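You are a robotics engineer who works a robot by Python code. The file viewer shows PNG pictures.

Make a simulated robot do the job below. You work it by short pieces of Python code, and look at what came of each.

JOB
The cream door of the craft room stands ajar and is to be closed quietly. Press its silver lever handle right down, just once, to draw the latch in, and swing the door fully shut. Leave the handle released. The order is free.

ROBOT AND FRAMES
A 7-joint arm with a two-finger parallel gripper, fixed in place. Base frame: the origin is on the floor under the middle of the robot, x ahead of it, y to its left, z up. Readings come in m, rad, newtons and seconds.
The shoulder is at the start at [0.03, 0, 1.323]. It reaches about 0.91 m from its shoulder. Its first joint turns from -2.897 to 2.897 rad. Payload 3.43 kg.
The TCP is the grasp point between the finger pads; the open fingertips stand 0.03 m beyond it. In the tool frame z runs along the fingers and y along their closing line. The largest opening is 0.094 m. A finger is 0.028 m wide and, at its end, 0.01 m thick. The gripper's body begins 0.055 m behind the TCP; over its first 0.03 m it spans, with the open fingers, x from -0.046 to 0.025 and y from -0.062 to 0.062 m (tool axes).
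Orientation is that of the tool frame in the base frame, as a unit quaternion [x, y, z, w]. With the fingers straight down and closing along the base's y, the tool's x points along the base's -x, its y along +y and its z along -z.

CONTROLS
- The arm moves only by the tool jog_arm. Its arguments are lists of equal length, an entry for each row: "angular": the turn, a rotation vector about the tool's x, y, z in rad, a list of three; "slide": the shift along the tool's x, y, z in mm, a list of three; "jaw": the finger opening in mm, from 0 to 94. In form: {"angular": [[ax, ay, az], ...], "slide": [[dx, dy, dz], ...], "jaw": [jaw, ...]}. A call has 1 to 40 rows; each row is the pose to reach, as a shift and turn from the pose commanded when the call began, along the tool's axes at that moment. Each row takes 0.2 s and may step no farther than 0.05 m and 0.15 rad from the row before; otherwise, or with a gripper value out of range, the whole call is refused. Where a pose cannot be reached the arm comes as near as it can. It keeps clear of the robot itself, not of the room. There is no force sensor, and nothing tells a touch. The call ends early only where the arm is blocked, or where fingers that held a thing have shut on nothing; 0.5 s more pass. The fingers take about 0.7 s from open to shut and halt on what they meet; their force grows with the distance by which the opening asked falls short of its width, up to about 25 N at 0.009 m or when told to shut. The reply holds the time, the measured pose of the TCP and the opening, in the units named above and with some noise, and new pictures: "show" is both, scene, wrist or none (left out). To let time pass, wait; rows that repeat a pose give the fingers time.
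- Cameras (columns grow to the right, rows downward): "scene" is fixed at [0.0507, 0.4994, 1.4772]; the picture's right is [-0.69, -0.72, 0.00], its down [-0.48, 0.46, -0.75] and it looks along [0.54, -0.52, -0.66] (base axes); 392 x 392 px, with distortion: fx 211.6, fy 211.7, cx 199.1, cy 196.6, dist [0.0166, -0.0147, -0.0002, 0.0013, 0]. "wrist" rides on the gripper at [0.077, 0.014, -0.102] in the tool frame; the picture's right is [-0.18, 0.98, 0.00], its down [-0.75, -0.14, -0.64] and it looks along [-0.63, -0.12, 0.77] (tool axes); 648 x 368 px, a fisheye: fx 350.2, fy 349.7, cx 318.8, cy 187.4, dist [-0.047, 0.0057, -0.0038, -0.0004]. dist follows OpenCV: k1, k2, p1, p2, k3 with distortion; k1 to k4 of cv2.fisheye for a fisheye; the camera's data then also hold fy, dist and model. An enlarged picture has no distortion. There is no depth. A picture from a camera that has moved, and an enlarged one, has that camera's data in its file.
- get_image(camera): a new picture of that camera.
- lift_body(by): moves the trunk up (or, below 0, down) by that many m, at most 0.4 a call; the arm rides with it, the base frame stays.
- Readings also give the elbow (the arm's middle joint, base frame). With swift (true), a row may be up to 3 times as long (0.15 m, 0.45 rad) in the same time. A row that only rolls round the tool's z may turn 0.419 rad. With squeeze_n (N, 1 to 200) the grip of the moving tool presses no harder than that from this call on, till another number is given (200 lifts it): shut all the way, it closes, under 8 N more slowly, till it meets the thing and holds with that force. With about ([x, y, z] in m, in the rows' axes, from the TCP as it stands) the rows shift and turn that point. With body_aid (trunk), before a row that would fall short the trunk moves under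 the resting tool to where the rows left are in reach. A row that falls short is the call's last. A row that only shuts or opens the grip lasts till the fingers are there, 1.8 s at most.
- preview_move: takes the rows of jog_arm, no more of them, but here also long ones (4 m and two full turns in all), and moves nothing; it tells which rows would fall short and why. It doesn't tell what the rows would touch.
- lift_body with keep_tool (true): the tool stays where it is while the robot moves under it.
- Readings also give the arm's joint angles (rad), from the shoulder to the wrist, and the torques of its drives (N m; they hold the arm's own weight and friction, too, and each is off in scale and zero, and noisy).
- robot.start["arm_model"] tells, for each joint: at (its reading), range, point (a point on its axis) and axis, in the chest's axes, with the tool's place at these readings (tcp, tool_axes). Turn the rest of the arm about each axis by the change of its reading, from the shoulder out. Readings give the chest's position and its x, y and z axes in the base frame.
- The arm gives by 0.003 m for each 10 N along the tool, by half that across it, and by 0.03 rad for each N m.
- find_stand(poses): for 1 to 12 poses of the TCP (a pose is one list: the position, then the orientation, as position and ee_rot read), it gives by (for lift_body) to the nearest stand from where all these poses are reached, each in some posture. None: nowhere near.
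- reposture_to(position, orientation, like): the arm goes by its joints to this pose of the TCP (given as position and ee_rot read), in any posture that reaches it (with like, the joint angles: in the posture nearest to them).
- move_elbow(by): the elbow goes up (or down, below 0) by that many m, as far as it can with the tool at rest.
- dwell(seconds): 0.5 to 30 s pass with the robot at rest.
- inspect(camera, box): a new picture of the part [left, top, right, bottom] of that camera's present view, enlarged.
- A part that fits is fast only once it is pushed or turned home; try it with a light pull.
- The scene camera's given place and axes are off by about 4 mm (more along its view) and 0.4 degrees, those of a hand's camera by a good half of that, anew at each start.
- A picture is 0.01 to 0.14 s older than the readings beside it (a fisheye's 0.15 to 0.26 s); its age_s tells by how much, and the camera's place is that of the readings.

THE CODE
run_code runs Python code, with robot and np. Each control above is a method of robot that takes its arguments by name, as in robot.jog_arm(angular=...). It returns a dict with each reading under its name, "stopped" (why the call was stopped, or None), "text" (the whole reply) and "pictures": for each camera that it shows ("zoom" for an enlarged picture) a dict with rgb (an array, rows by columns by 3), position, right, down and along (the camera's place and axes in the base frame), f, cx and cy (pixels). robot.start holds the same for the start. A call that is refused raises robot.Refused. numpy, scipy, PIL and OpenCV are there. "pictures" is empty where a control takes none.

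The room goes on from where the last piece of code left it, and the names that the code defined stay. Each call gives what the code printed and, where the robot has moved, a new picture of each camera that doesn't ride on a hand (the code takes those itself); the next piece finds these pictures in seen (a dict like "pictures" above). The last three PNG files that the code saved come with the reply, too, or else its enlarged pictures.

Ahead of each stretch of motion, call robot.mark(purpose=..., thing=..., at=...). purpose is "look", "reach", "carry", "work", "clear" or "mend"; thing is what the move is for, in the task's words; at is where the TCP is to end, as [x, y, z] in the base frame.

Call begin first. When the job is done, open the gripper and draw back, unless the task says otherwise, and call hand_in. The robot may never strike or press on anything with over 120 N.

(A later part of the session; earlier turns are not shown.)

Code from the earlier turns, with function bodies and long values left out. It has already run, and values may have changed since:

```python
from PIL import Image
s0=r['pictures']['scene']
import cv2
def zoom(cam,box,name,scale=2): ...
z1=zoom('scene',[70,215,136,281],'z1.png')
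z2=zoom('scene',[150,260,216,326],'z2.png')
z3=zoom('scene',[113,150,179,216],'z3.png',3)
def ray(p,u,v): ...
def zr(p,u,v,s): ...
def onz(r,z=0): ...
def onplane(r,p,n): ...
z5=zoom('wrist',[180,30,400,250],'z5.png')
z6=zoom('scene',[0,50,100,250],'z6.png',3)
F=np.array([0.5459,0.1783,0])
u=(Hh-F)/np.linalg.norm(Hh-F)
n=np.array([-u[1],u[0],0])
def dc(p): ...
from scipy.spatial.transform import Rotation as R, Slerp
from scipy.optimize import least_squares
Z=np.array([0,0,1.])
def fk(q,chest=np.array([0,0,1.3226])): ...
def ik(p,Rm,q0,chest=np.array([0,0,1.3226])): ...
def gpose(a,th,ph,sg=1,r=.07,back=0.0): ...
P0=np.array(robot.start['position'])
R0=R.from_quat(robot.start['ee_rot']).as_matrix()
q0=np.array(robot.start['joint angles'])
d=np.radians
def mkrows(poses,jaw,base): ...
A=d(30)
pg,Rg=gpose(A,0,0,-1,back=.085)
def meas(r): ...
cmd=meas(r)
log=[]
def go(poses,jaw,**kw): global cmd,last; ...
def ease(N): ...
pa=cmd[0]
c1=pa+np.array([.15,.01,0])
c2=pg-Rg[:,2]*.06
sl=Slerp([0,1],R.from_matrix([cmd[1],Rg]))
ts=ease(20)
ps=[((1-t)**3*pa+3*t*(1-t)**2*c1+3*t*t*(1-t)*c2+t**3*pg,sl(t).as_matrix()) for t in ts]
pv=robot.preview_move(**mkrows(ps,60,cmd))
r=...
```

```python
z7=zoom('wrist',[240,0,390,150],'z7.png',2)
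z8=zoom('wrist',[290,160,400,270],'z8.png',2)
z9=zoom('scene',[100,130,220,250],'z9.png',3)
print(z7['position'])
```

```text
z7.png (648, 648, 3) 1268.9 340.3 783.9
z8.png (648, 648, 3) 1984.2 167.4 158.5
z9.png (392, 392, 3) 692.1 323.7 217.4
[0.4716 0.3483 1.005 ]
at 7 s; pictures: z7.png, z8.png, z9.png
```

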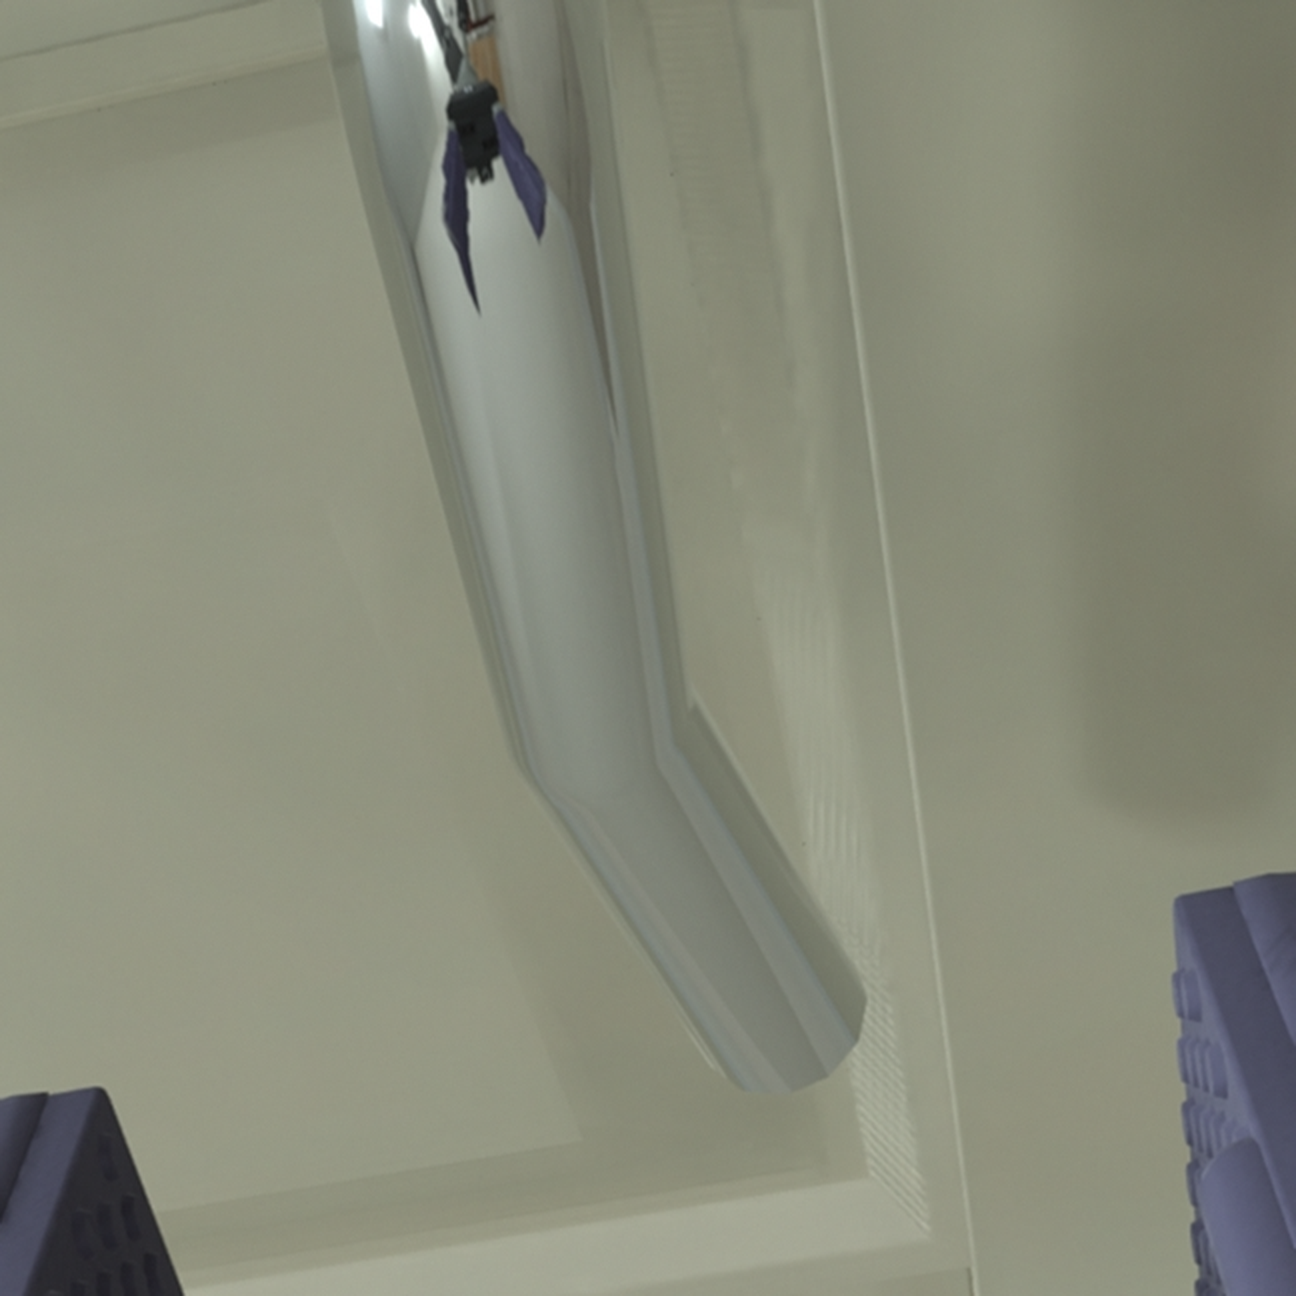

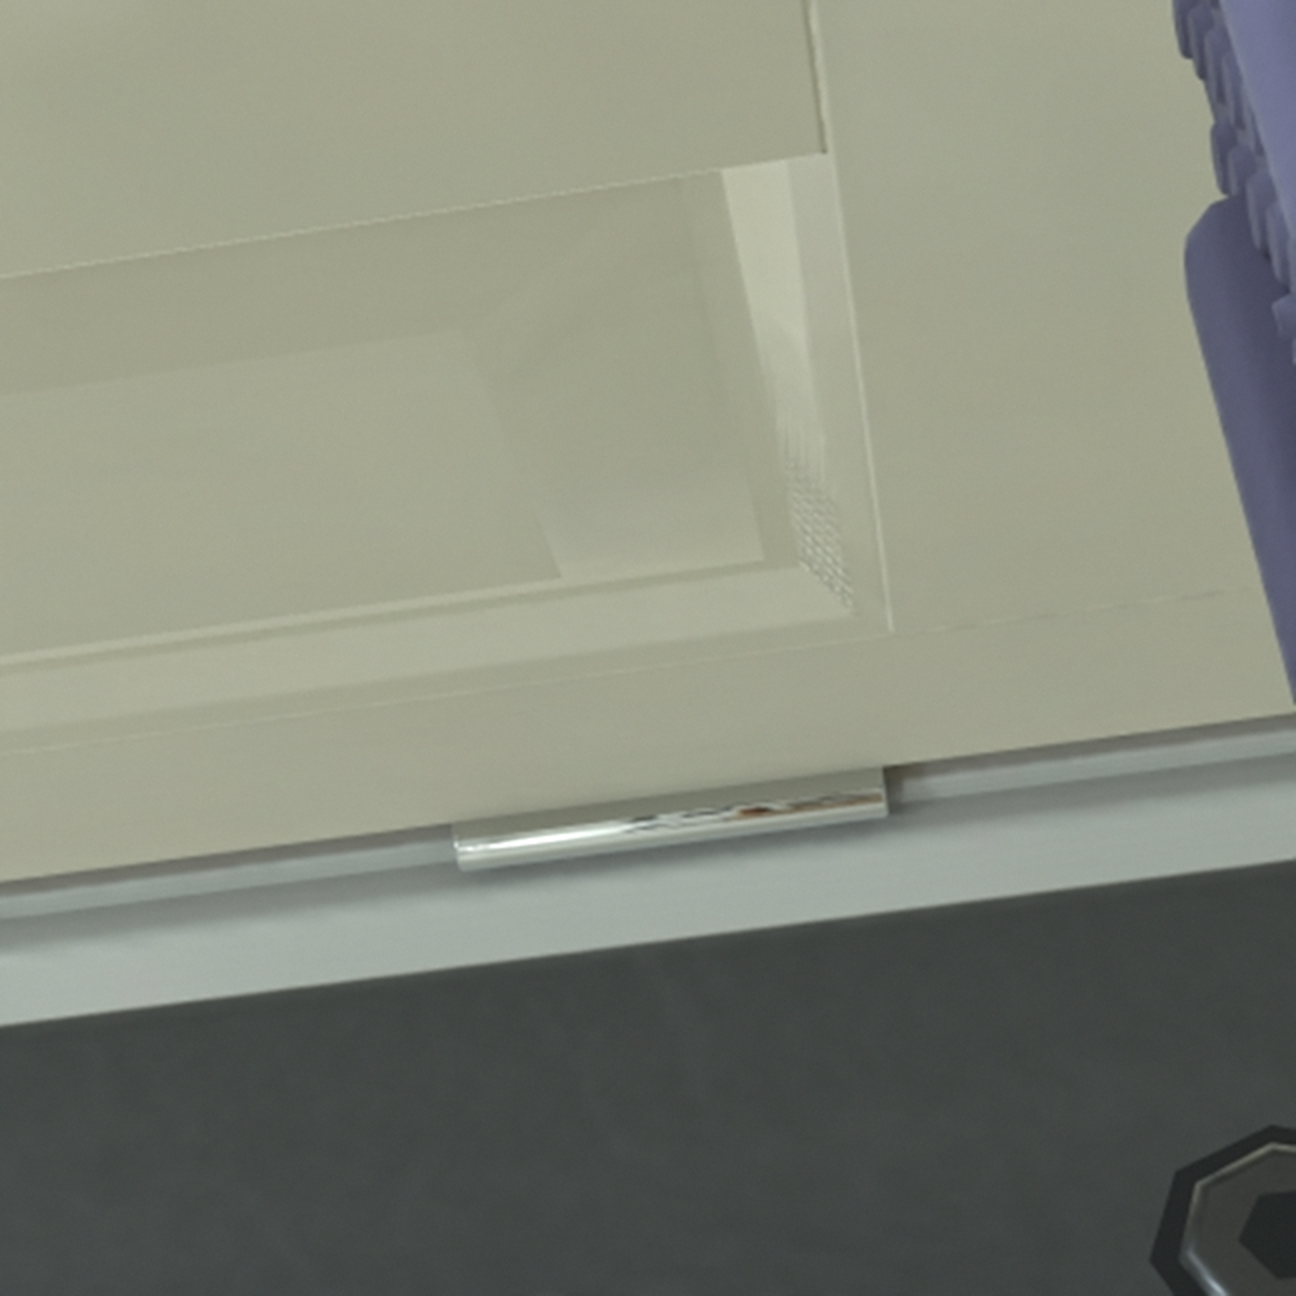

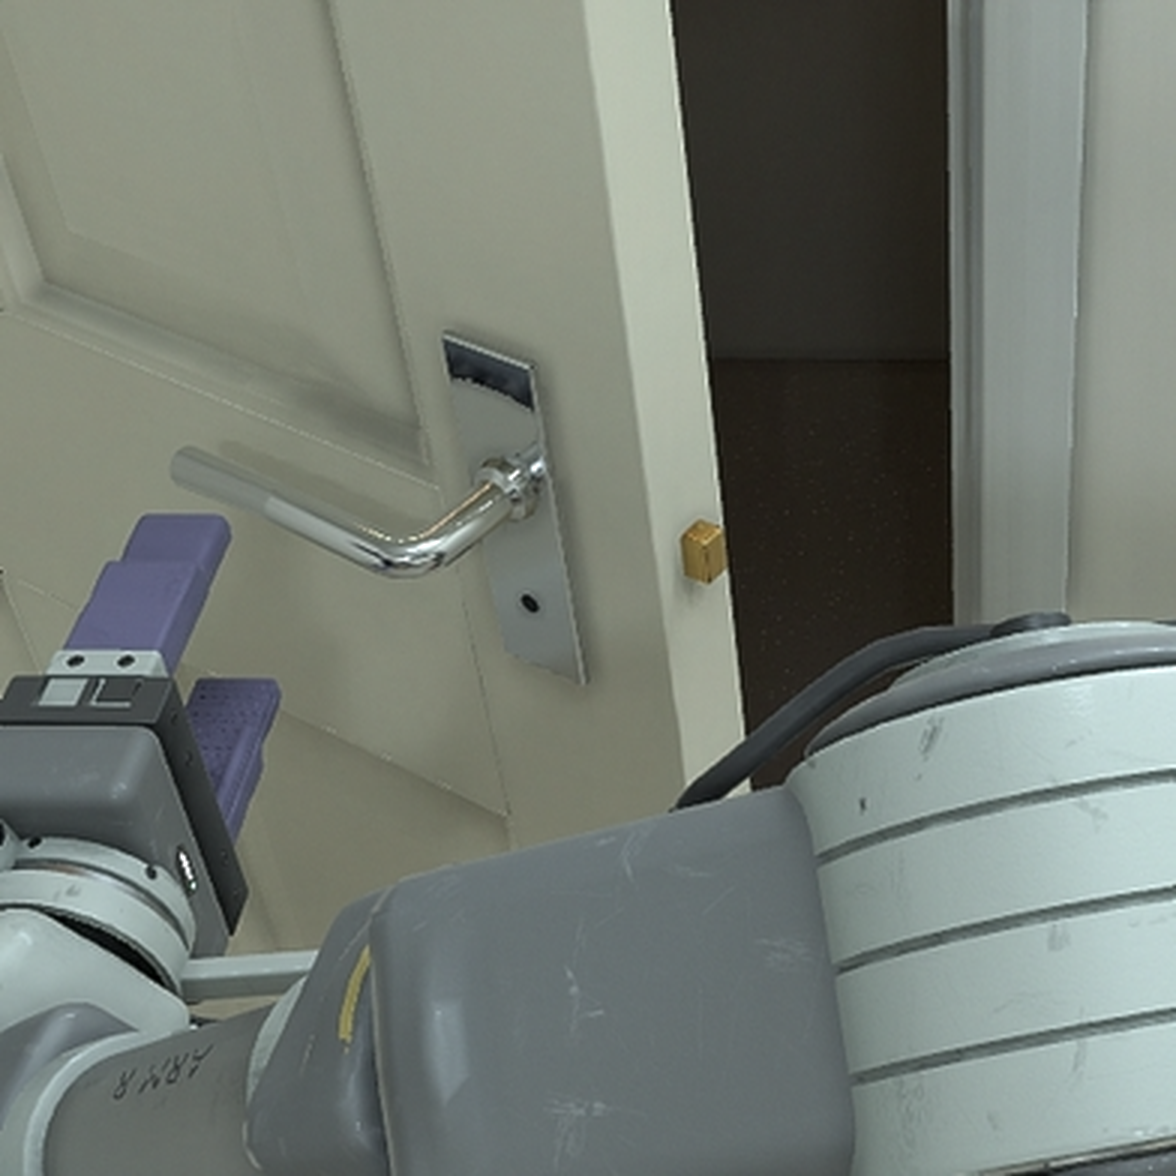

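```python
def tri(*rs):
    M=np.zeros((3,3));b=np.zeros(3)
    for o,dd in rs:
        Q=np.eye(3)-np.outer(dd,dd);M+=Q;b+=Q@o
    p=np.linalg.solve(M,b); return p,[round(1000*np.linalg.norm(np.cross(p-o,dd)),1) for o,dd in rs]
for nm,rs in dict(kink=(zr(z7,605,735,2),zr(z3,272,548,3)),tip=(zr(z7,790,1020,2),zr(z3,105,490,3)),ht=(zr(z8,458,847,2),zr(z6,207,412,3)),hb=(zr(z8,886,794,2),zr(z6,265,518,3)),c1=(zr(z7,972,1267,2),zr(z6,625,663,3)),c2=(zr(z8,830,152,2),zr(z6,540,625,3)),c3=(zr(z8,891,630,2),zr(z6,349,547,3))).items():
    p,e=tri(*rs); print(nm,p,dc(p),e)
z10=zoom('scene',[5,105,71,171],'z10.png',3)
z11=zoom('scene',[75,140,141,206],'z11.png',3)
z12=zoom('wrist',[440,70,570,200],'z12.png',2)
```

```text
kink [0.6518 0.2693 1.0246] [0.1263 0.0594 1.0246] [np.float64(0.8), np.float64(0.8)]
tip [0.7033 0.2787 1.0164] [0.1785 0.0547 1.0164] [np.float64(0.5), np.float64(0.5)]
ht [1.2976 0.3901 1.0934] [0.7809 0.0034 1.0934] [np.float64(2.9), np.float64(2.9)]
hb [1.2937 0.3898 1.0044] [0.7771 0.0041 1.0044] [np.float64(2.8), np.float64(2.8)]
c1 [0.872  0.2719 1.0014] [0.3393 0.0032 1.0014] [np.float64(0.5), np.float64(0.5)]
c2 [0.9668 0.2933 1.0008] [ 0.4363 -0.0015  1.0008] [np.float64(1.2), np.float64(1.2)]
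c3 [1.1994 0.3552 0.9998] [ 0.677  -0.004   0.9998] [np.float64(1.7), np.float64(1.7)]
z10.png (392, 392, 3) 1244.2 1143.9 540.1
z11.png (392, 392, 3) 1258.4 737.1 336.2
z12.png (648, 648, 3) 1078.4 -391.4 542.5
at 7 s; pictures: z10.png, z11.png, z12.png
```

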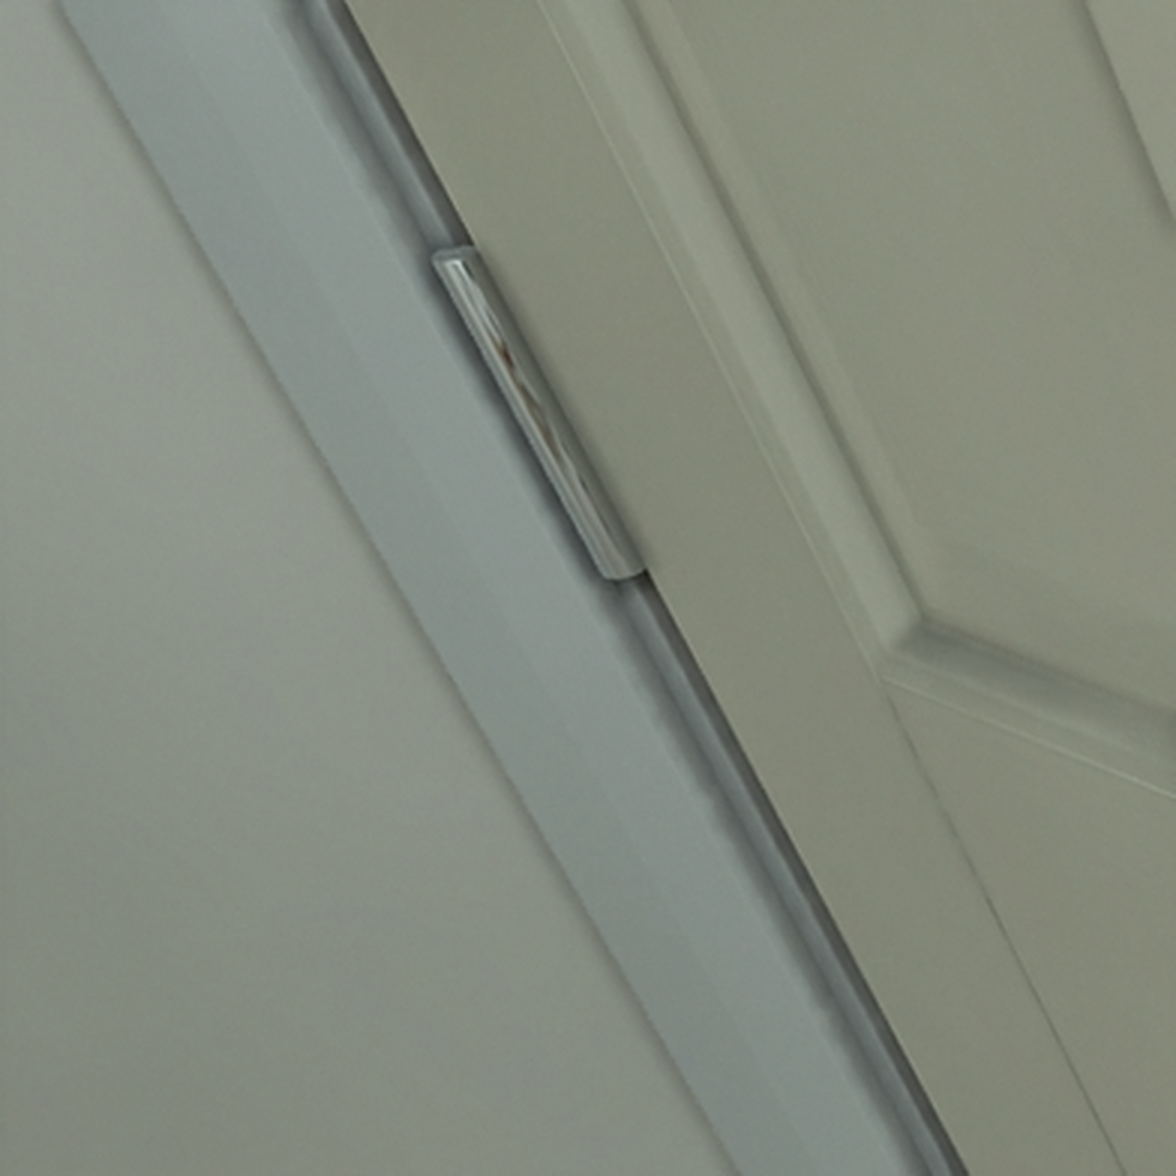

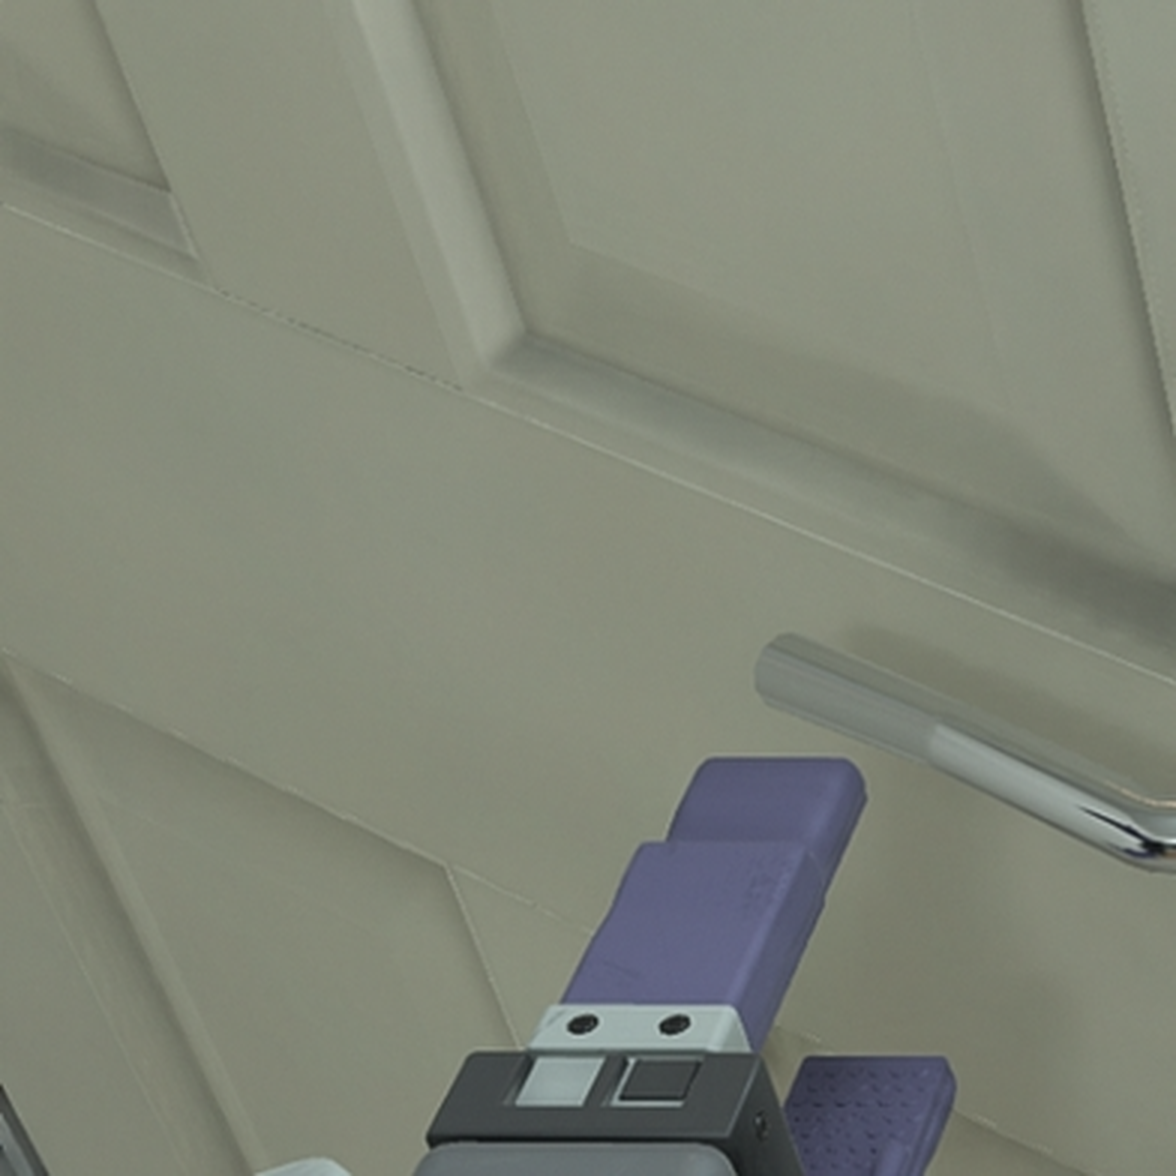

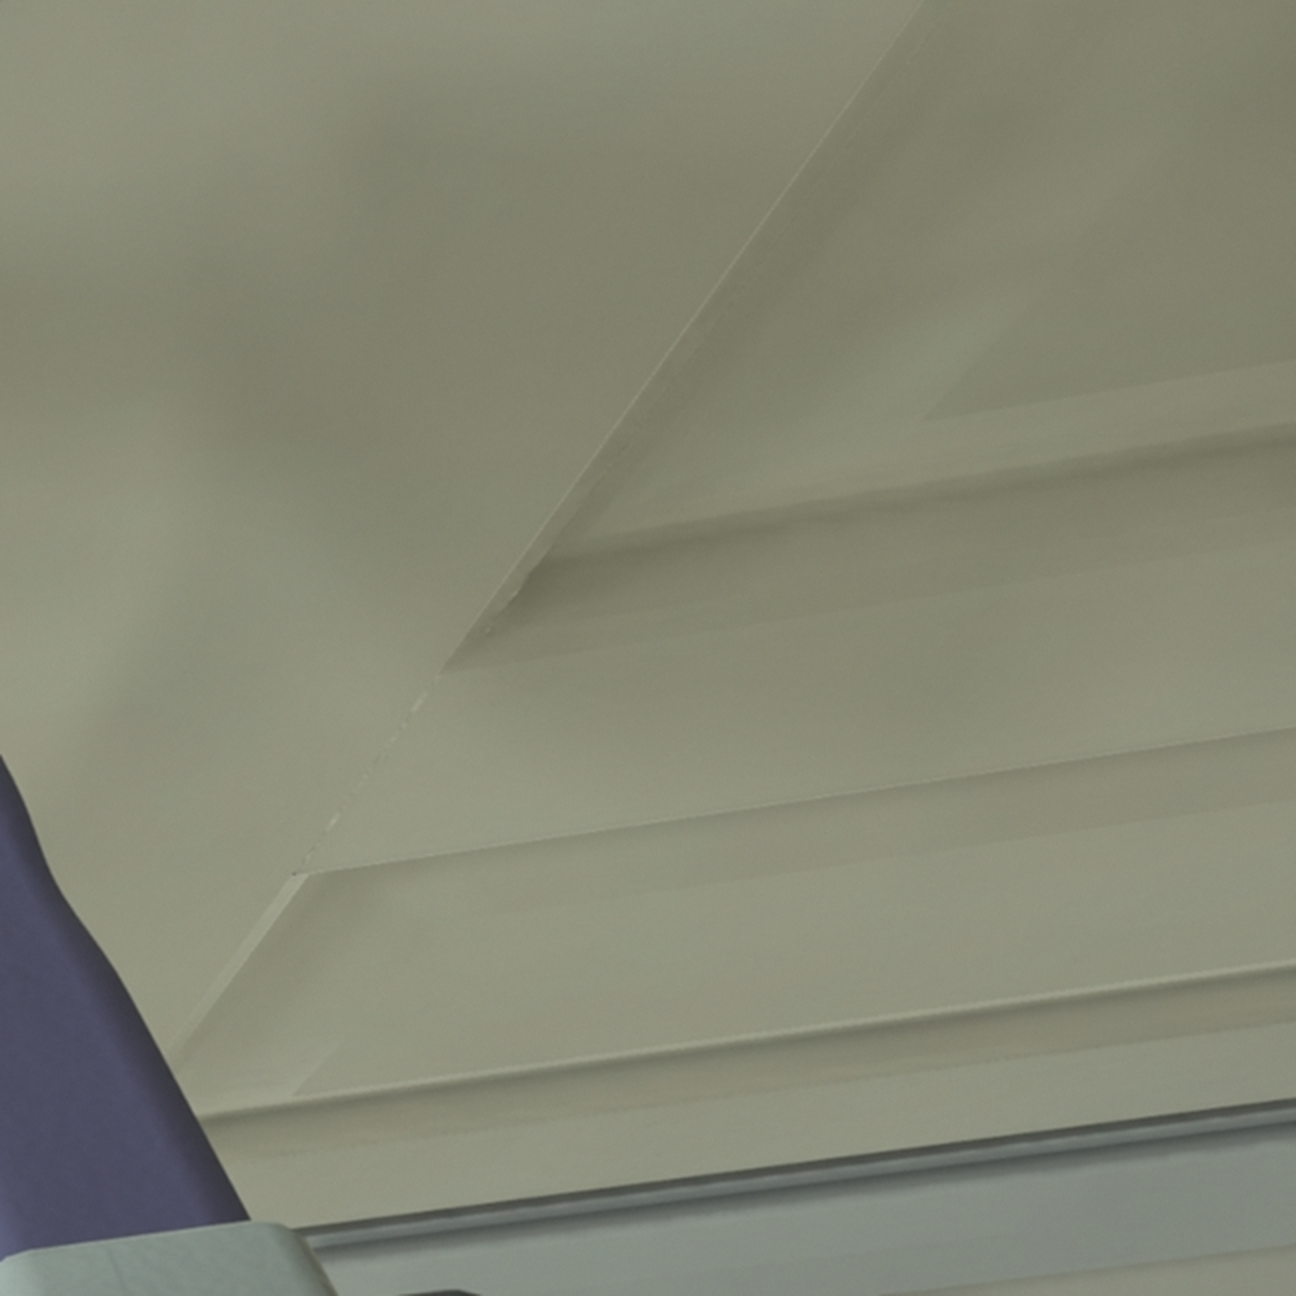

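```python
Pm1,Rm1=meas(last)
def cam(p,x):
    e=x[:6] if abs(p['position'][2]-1.4772)<1e-3 else x[6:12]
    M=np.c_[p['right'],p['down'],p['along']]
    return np.array(p['position'])+M@e[:3], M@R.from_rotvec(e[3:]).as_matrix()
def adj(p,x=None):
    x=X if x is None else x
    o,M=cam(p,x); q=dict(p); q.update(position=o,right=M[:,0],down=M[:,1],along=M[:,2]); return q
obs=dict(
 c1=('door',[(z7,972,1267,2),(z11,463,390,3)]),
 c2=('door',[(z8,830,152,2),(z11,216,289,3)]),
 c3=('door',[(z8,891,630,2),(z10,879,677,3)]),
 c4=('door',[(z12,294,875,2),(z11,447,866,3)]),
 ff=('door',[(z2,386,523,2),(z5,701,298,2)]),
 fh=('door',[(z1,388,448,2),(z5,1093,1027,2)]),
 t1=('floor',[(z2,397,654,2),(z5,736,210,2)]),
 a1=('floor',[(z1,288,468,2),(z5,1152,1044,2)]),
 ht=('free',[(z8,457,847,2),(z10,453,254,3)]),
 hb=('free',[(z8,886,793,2),(z10,624,570,3)]),
 c5=('free',[(z7,582,1140,2),(z11,570,242,3)]),
 kink=('free',[(z7,605,735,2),(z3,272,548,3)]),
)
names=list(obs); pts0=[tri(*[zr(*o) for o in obs[k][1]])[0] for k in names]
def res(x):
    out=list(x[:12]/np.array([.003,.003,.005,.005,.005,.005,.002,.002,.003,.003,.003,.003]))
    Fp=np.array([x[12],x[13],0]);uu=np.array([np.cos(x[14]),np.sin(x[14]),0]);nn=np.cross(Z,uu)
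    P={k:x[15+3*i:18+3*i] for i,k in enumerate(names)}
    for k in names:
        t,os_=obs[k];p=P[k]
        for pic,a,b,s in os_:
            o,dd=zr(adj(pic,x),a,b,s); v=(p-o)/np.linalg.norm(p-o); out+=list((v-dd)/(.001 if k!='kink' else .003))
        if t=='door': out.append(np.dot(p-Fp,nn)/.0005)
        if t=='floor': out.append(p[2]/.0005)
    out+=[np.dot(P['ff']-Fp,uu)/.0005,(P['ff'][2]-.008)/.004,(P['ff'][2]-P['fh'][2])/.0005,(P['c1'][2]-P['c2'][2])/.0003,(P['c1'][2]-P['c3'][2])/.0003,np.dot(P['c2']-P['c4'],uu)/.0005]
    out+=list((P['ht']-P['hb'])[:2]/.0005)
    for pic,a,b,s in[(z3,878,10,3),(z3,1025,1150,3),(z6,903,5,3),(z5,553,1283,2)]:
        o,dd=zr(adj(pic,x),a,b,s); m=np.cross(dd,Z);m/=np.linalg.norm(m); out.append(np.dot(Fp-o,m)/.001)
    return np.array(out)
x0=np.r_[np.zeros(12),F[:2],np.arctan2(u[1],u[0]),np.ravel(pts0)]
s=least_squares(res,x0,x_scale=.003);X=s.x
print(s.cost,X[:12],X[12:14],np.degrees(X[14]))
Fo,uo,no=F,u,n
F=np.array([X[12],X[13],0]);u=np.array([np.cos(X[14]),np.sin(X[14]),0]);n=np.cross(Z,u)
for i,k in enumerate(names): print(k,X[15+3*i:18+3*i],dc(X[15+3*i:18+3*i]))
for nm,(a,b),off in [('plate tl',(571,256),.006),('plate tr',(731,316),.006),('plate br',(829,888),.006),('plate bl',(688,827),.006),('key',(731,740),.006),('collar',(680,538),.0125)]:
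    p=onplane(zr(adj(z3),a,b,3),F+n*off,n); print(nm,p,dc(p))
print('tip',dc(tri(zr(adj(z7),790,1020,2),zr(adj(z3),105,490,3))[0]))
for a,b in[(465,0),(520,300),(560,500),(605,735)]: print(dc(onplane(zr(adj(z7),a,b,2),F+n*.058,n)))
for a,b in[(680,538),(600,600),(570,628)]: print('neck',dc(onplane(zr(adj(z3),a,b,3),F+u*.06,u)))
def proj(p,P,s=1):
    v=np.array([p['right'],p['down'],p['along']])@(P-p['position']); return (np.array([p['f']*v[0]/v[2]+p['cx'],p['f']*v[1]/v[2]+p['cy']])+.5)*s-.5
print('lower fingertip mid (seen 875,1058)',proj(adj(z11),Pm1+Rm1@np.array([0,.031,.03]),3),proj(z11,Pm1+Rm1@np.array([0,.031,.03]),3))
w=[onz(zr(adj(z5),a,b,2)) for a,b in[(272,574),(1152,1044),(736,210),(1228,545),(443,680)]]+[onz(zr(adj(s0),a,b,3)) for a,b in[(700,947),(40,935)]]
for i,j in[(0,1),(2,3),(2,4),(5,6)]: v=w[j]-w[i]; print(np.degrees(np.arctan2(v[1],v[0])))
```

```text
3.2115732115739246 [-0.0014 -0.0021  0.0008  0.0039 -0.0008  0.0024  0.0005  0.     -0.0023
 -0.0007 -0.0014  0.0024] [0.5552 0.1761] 15.31943186787872
c1 [0.8904 0.268  1.0009] [0.3475 0.0001 1.0009]
c2 [0.9757 0.2914 1.0009] [0.4359 0.0001 1.0009]
c3 [1.2076 0.3548 1.0009] [ 0.6764 -0.      1.0009]
c4 [0.9757 0.2912 0.8195] [ 0.4359 -0.0001  0.8195]
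ff [0.5553 0.1761 0.0087] [-0.     -0.      0.0087]
fh [1.3049 0.3815 0.0087] [0.7773 0.     0.0087]
t1 [ 0.503   0.2132 -0.    ] [-0.0406  0.0496 -0.    ]
a1 [ 1.3453  0.4363 -0.    ] [ 0.8307  0.0422 -0.    ]
ht [1.3127 0.3888 1.0969] [0.7867 0.005  1.0969]
hb [1.3127 0.3887 1.0062] [0.7867 0.0049 1.0062]
c5 [0.8357 0.2507 1.0556] [ 0.2902 -0.0022  1.0556]
kink [0.6605 0.2658 1.0251] [0.1252 0.0587 1.0251]
plate tl [0.6318 0.2033 1.0788] [0.0811 0.006  1.0788]
plate tr [0.5934 0.1928 1.0784] [0.0412 0.006  1.0784]
plate br [0.5932 0.1928 0.9317] [0.041  0.006  0.9317]
plate bl [0.6312 0.2032 0.9315] [0.0804 0.006  0.9315]
key [0.6137 0.1984 0.9643] [0.0622 0.006  0.9643]
collar [0.6089 0.2038 1.0232] [0.0591 0.0125 1.0232]
tip [0.1788 0.0538 1.0165]
[0.0631 0.058  1.0209]
[0.0837 0.058  1.0225]
[0.1009 0.058  1.0235]
[0.1262 0.058  1.0252]
neck [0.06   0.0116 1.0222]
neck [0.06   0.0355 1.0225]
neck [0.06   0.0444 1.0215]
lower fingertip mid (seen 875,1058) [ 893.1593 1061.5566] [ 884.0021 1032.4504]
45.23813906055105
45.13571644117422
-44.807191479891436
45.30637756471253
at 7 s; pictures: none, as the robot has not moved
```

```python
corr=np.array([-.001,-.001,0])
S=F+u*.061+n*.057+Z*1.022+corr
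HG=np.array([1.3127,.3888,0])+corr
def gp(th,ph,back=0.,r=.085):
    z=-np.cos(A)*n+np.sin(A)*u; y=-Z; Rm=R.from_rotvec(n*d(7)).as_matrix()@np.c_[np.cross(y,z),y,z]
    p=S+u*r-Rm[:,2]*back
    Aa=R.from_rotvec(n*d(th)).as_matrix(); p=S+Aa@(p-S); Rm=Aa@Rm
    B=R.from_rotvec(Z*d(ph)).as_matrix(); return HG+B@(p-HG),B@Rm
pe,Re=gp(0,0); pa=cmd[0]; c=pe-Re[:,2]*.045
sl=Slerp([0,1],R.from_matrix([cmd[1],Re])); ts=ease(8)
ps=[((1-t)**2*pa+2*t*(1-t)*c+t*t*pe,sl(t).as_matrix()) for t in ts]
print(robot.preview_move(**mkrows(ps+[gp(t,0) for t in(15,30,48)]+[gp(48,t) for t in(5,10,15,20,25,31)]+[gp(t,31) for t in(30,15,0)],50,cmd))['text'])
robot.mark(purpose='reach',thing='silver lever handle',at=pe.tolist())
r=go(ps,60-16*ts)
def wshot(name):
    w=robot.get_image(camera='wrist')['pictures']['wrist']; Image.fromarray(w['rgb']).resize((1296,736),Image.LANCZOS).save(name); return w
w2=wshot('w2.png')
z13=zoom('scene',[100,140,190,230],'z13.png',3)
```

```text
every row is in reach
time_s: 9.1
position: [0.6817, 0.269, 1.0194]
ee_rot: [-0.314, 0.657, -0.646, 0.228]
width: 0.0432
joint angles: [-0.918, 1.44, -0.599, 0.859, -1.016, 1.206, 0.476]
joint torques: [0.71, -26.33, -4.98, -6.31, -1.02, 0.84, 0.07]
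elbow: [0.2685, 0.2749, 1.1876]
joints allow a turn about the tool's z of: [2.618, -3.491]
trunk travel left (down, up): [-0.182, 0.408]
chest position: [-0.0003, -0.0006, 1.1711]
chest axes: [[1.0, 0.0, -0.0003], [0.0, 1.0, -0.0002], [0.0003, 0.0002, 1.0]]
stopped None err mm [ 1.7046  0.3228 -2.6   ] rot [-0.0004  0.0005 -0.0026]
z13.png (392, 392, 3) 922.2 431.5 246.3
at 9 s; pictures: scene, w2.png, z13.png
```

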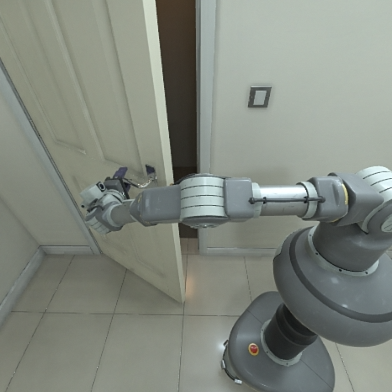

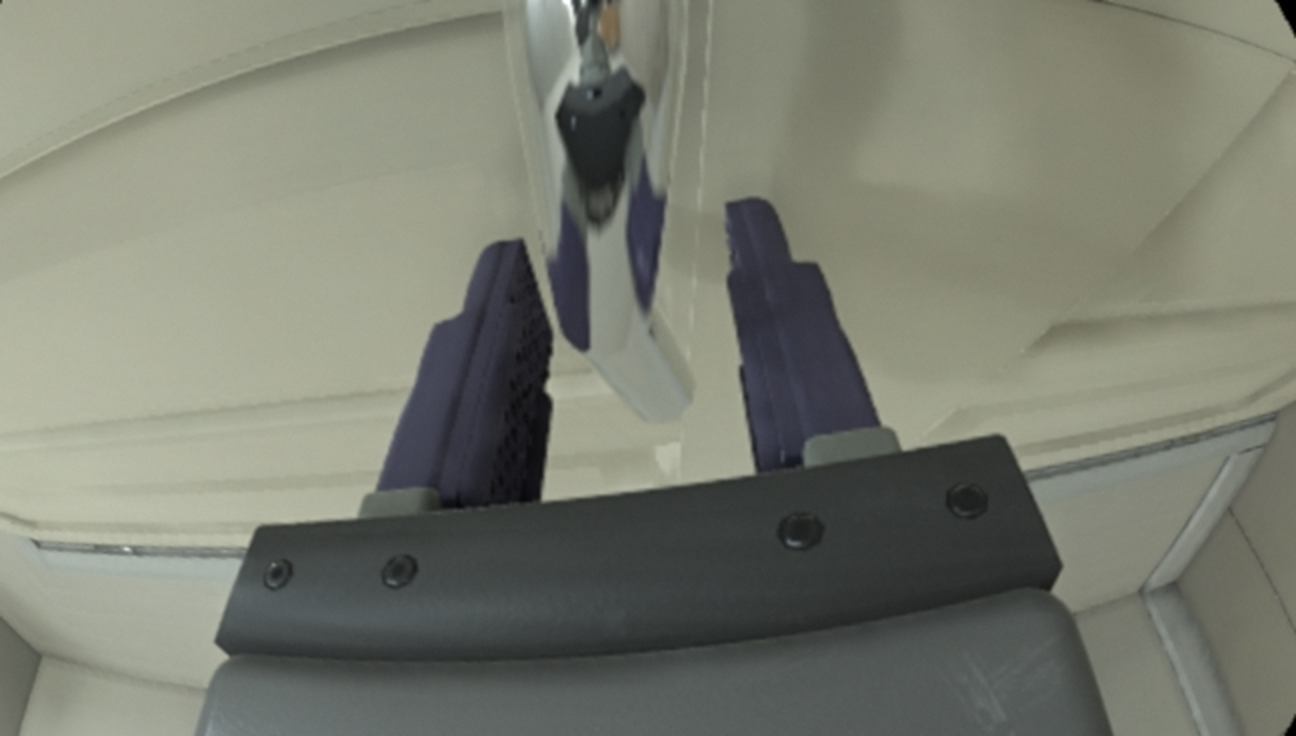

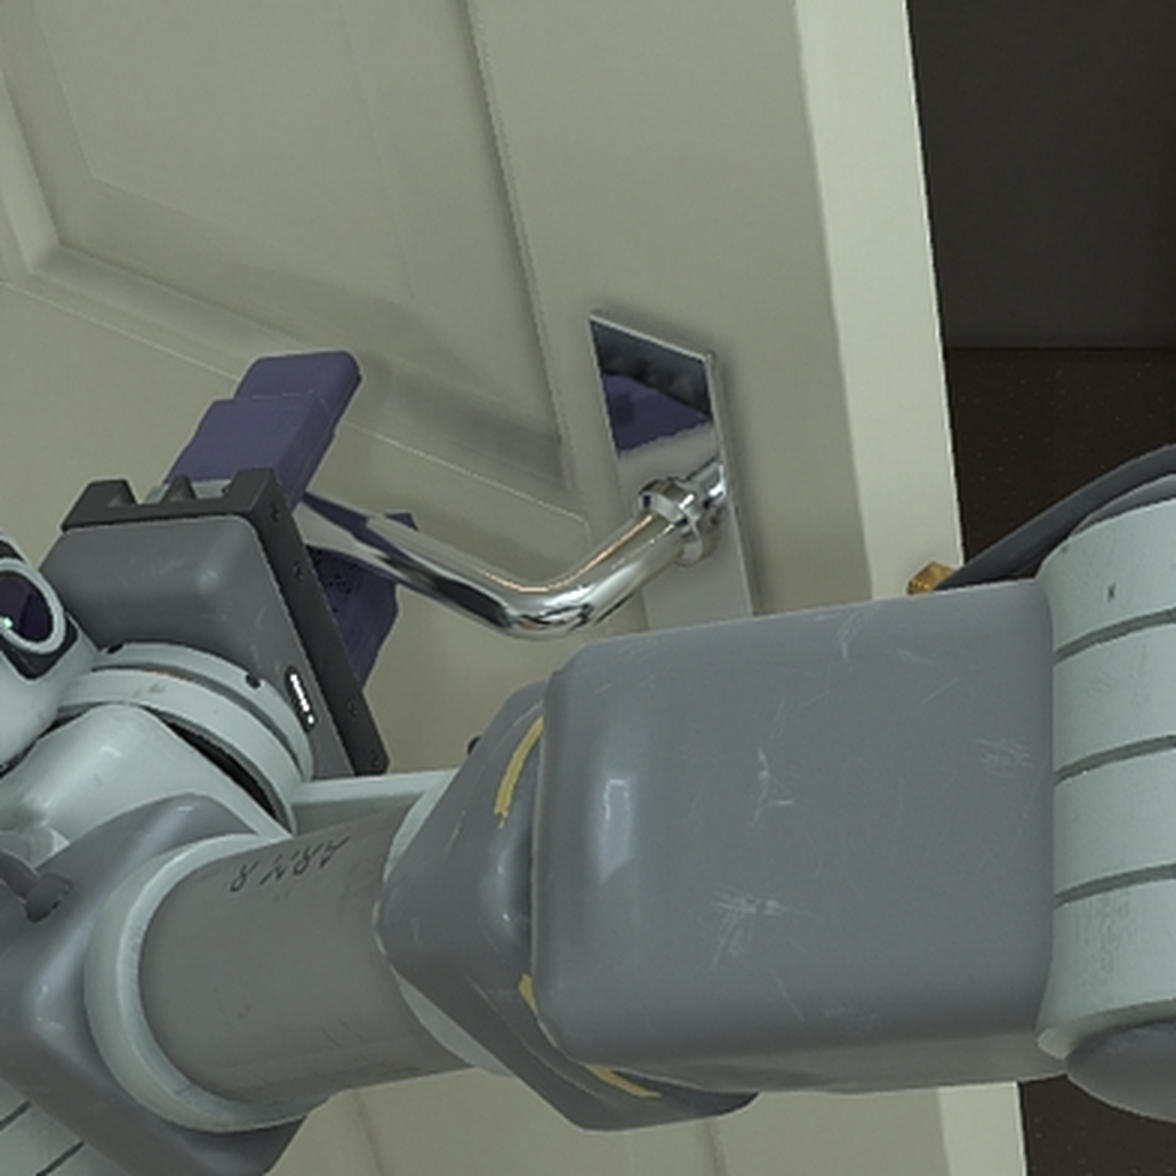

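```python
r=robot.get_image(camera='wrist'); print(r['text'])
z14=zoom('wrist',[230,90,410,270],'z14.png',2)
Pm2,Rm2=meas(last)
im=np.array(Image.open('z14.png'))
for P,c in[(Pm2,(255,0,0)),(X[15+3*11:18+3*11],(0,255,0)),(F+u*.1788+n*.0538+Z*1.0165,(0,0,255)),(pe,(255,255,0))]+[(Pm2+Rm2@np.array([a,b,.03]),(255,0,255)) for a in(-.014,.014) for b in(-.0216,.0216)]:
    cv2.circle(im,tuple(int(v) for v in proj(adj(z14),P,2)),6,c,-1)
Image.fromarray(im).save('z14.png')
print(Rm2.T@(z14['position']-Pm2),Rm1.T@(z7['position']-Pm1))
```

```text
taken
z14.png (648, 648, 3) 1191.8 319.3 351.8
[ 0.0776  0.0141 -0.1028] [ 0.0757  0.0166 -0.1014]
at 9 s; pictures: z14.png
```

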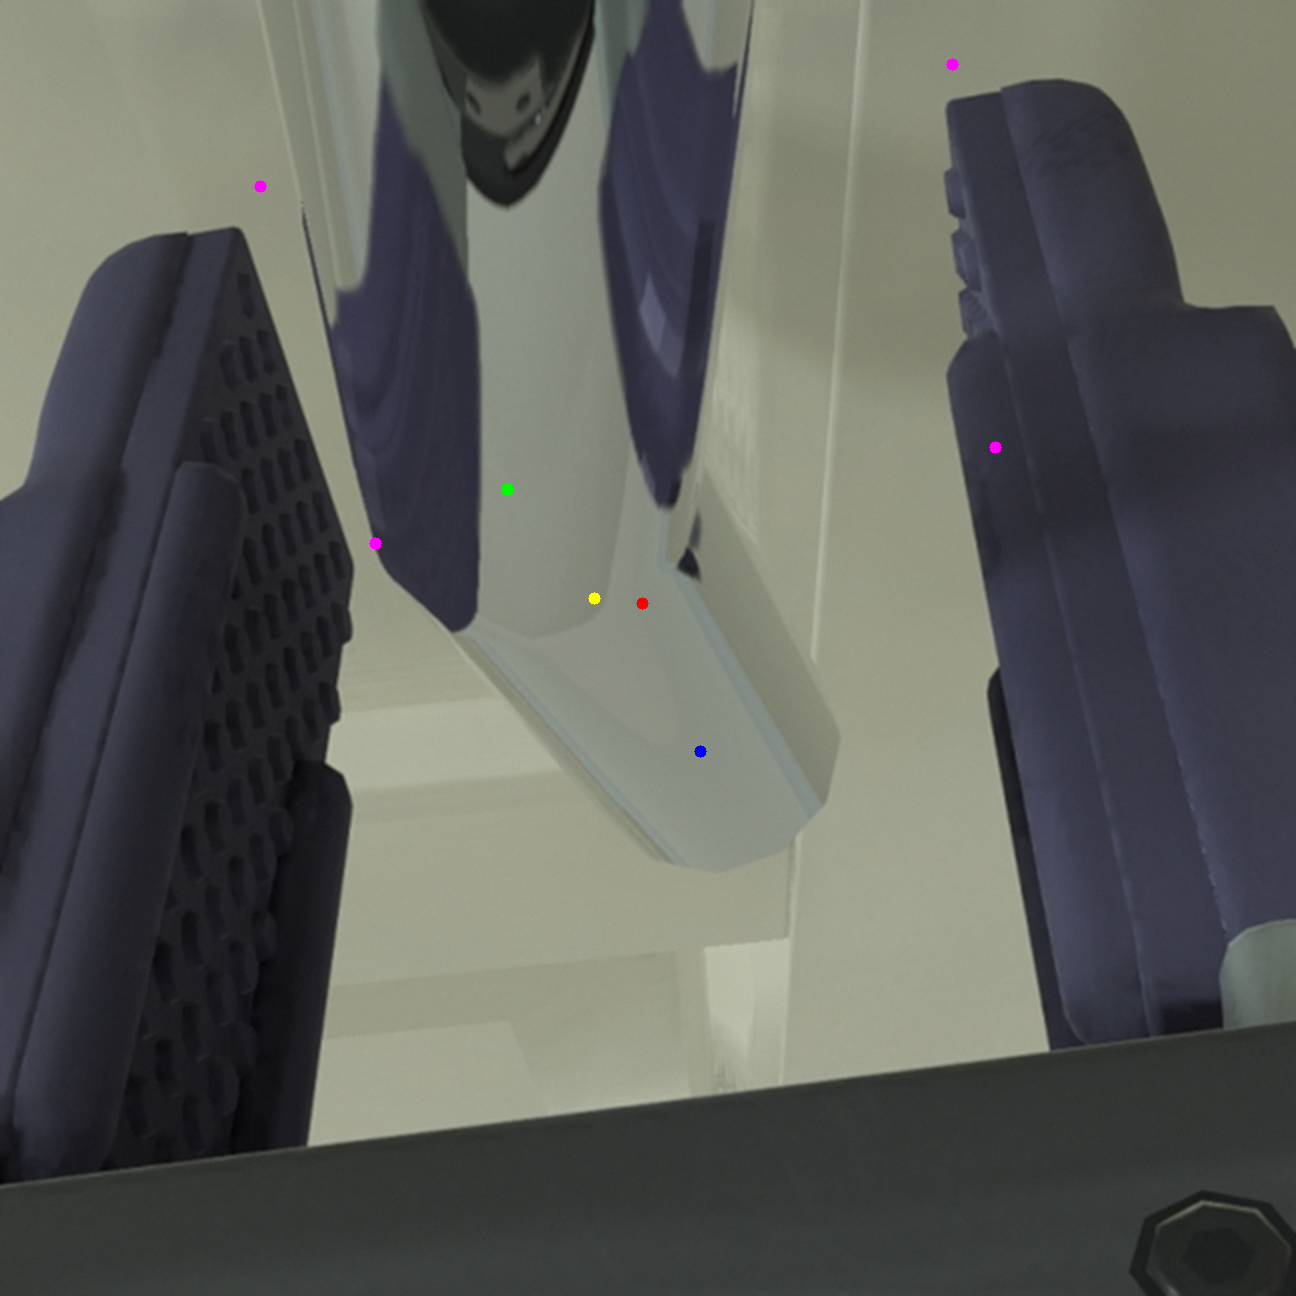

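```python
cmd=(cmd[0]+np.array([.001,.0004,-.0026]),cmd[1])
r=go([cmd],0)
def wrench(r,ref):
    q=np.array(r['joint angles']); ch=np.array(r['chest position'])
    p,Rm,_=fk(q,ch); J=np.zeros((6,7))
    for i in range(7):
        qq=q.copy();qq[i]+=1e-5;p2,R2,_=fk(qq,ch);J[:3,i]=(p2-p)/1e-5;J[3:,i]=R.from_matrix(R2@Rm.T).as_rotvec()/1e-5
    dt=np.array(r['joint torques'])-np.array(ref['joint torques'])
    W=np.diag([1,.7,1,1,3,3,3.])
    return np.linalg.lstsq(W@J[:3].T,W@dt,rcond=None)[0]
ref=log[1]; print('F',wrench(r,ref))
if .012<r['width']<.026:
    robot.mark(purpose='work',thing='silver lever handle',at=gp(24,0)[0].tolist())
    r=go([gp(1.75+22.25*t,0) for t in ease(7)],0); print('F',wrench(r,ref))
w3=wshot('w3.png')
z15=zoom('scene',[100,140,190,230],'z15.png',3)
```

```text
time_s: 10.3
position: [0.6813, 0.2686, 1.0189]
ee_rot: [-0.317, 0.657, -0.646, 0.227]
width: 0.0202
joint angles: [-0.92, 1.438, -0.599, 0.866, -1.016, 1.203, 0.476]
joint torques: [0.08, -29.89, -7.07, -8.04, -1.95, 0.98, 0.12]
elbow: [0.2653, 0.2759, 1.1883]
joints allow a turn about the tool's z of: [2.618, -3.491]
trunk travel left (down, up): [-0.182, 0.408]
chest position: [-0.0002, -0.0006, 1.171]
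chest axes: [[1.0, 0.0, -0.0004], [0.0, 1.0, -0.0002], [0.0004, 0.0002, 1.0]]
stopped None err mm [ 0.3046 -0.4772 -0.5   ] rot [-0.0024  0.0056  0.0001]
F [1.6812 1.4801 4.9535]
time_s: 12.2
position: [0.674, 0.2666, 0.9879]
ee_rot: [-0.448, 0.652, -0.606, 0.081]
width: 0.0202
joint angles: [-0.859, 1.41, -0.459, 0.836, -0.953, 1.203, 0.065]
joint torques: [-0.01, -28.47, -4.11, -6.52, -0.97, 1.64, -0.22]
elbow: [0.2822, 0.2642, 1.1964]
joints allow a turn about the tool's z of: [3.142, -3.142]
trunk travel left (down, up): [-0.182, 0.408]
chest position: [-0.001, 0.0017, 1.1728]
chest axes: [[1.0, 0.0, -0.0011], [0.0, 1.0, -0.0004], [0.0011, 0.0004, 1.0]]
stopped None err mm [ 1.0921 -0.1357  0.4726] rot [ 0.0027 -0.0114  0.0053]
F [-4.5283 -0.0407  2.7506]
z15.png (392, 392, 3) 922.2 431.5 246.3
at 12 s; pictures: scene, w3.png, z15.png
```

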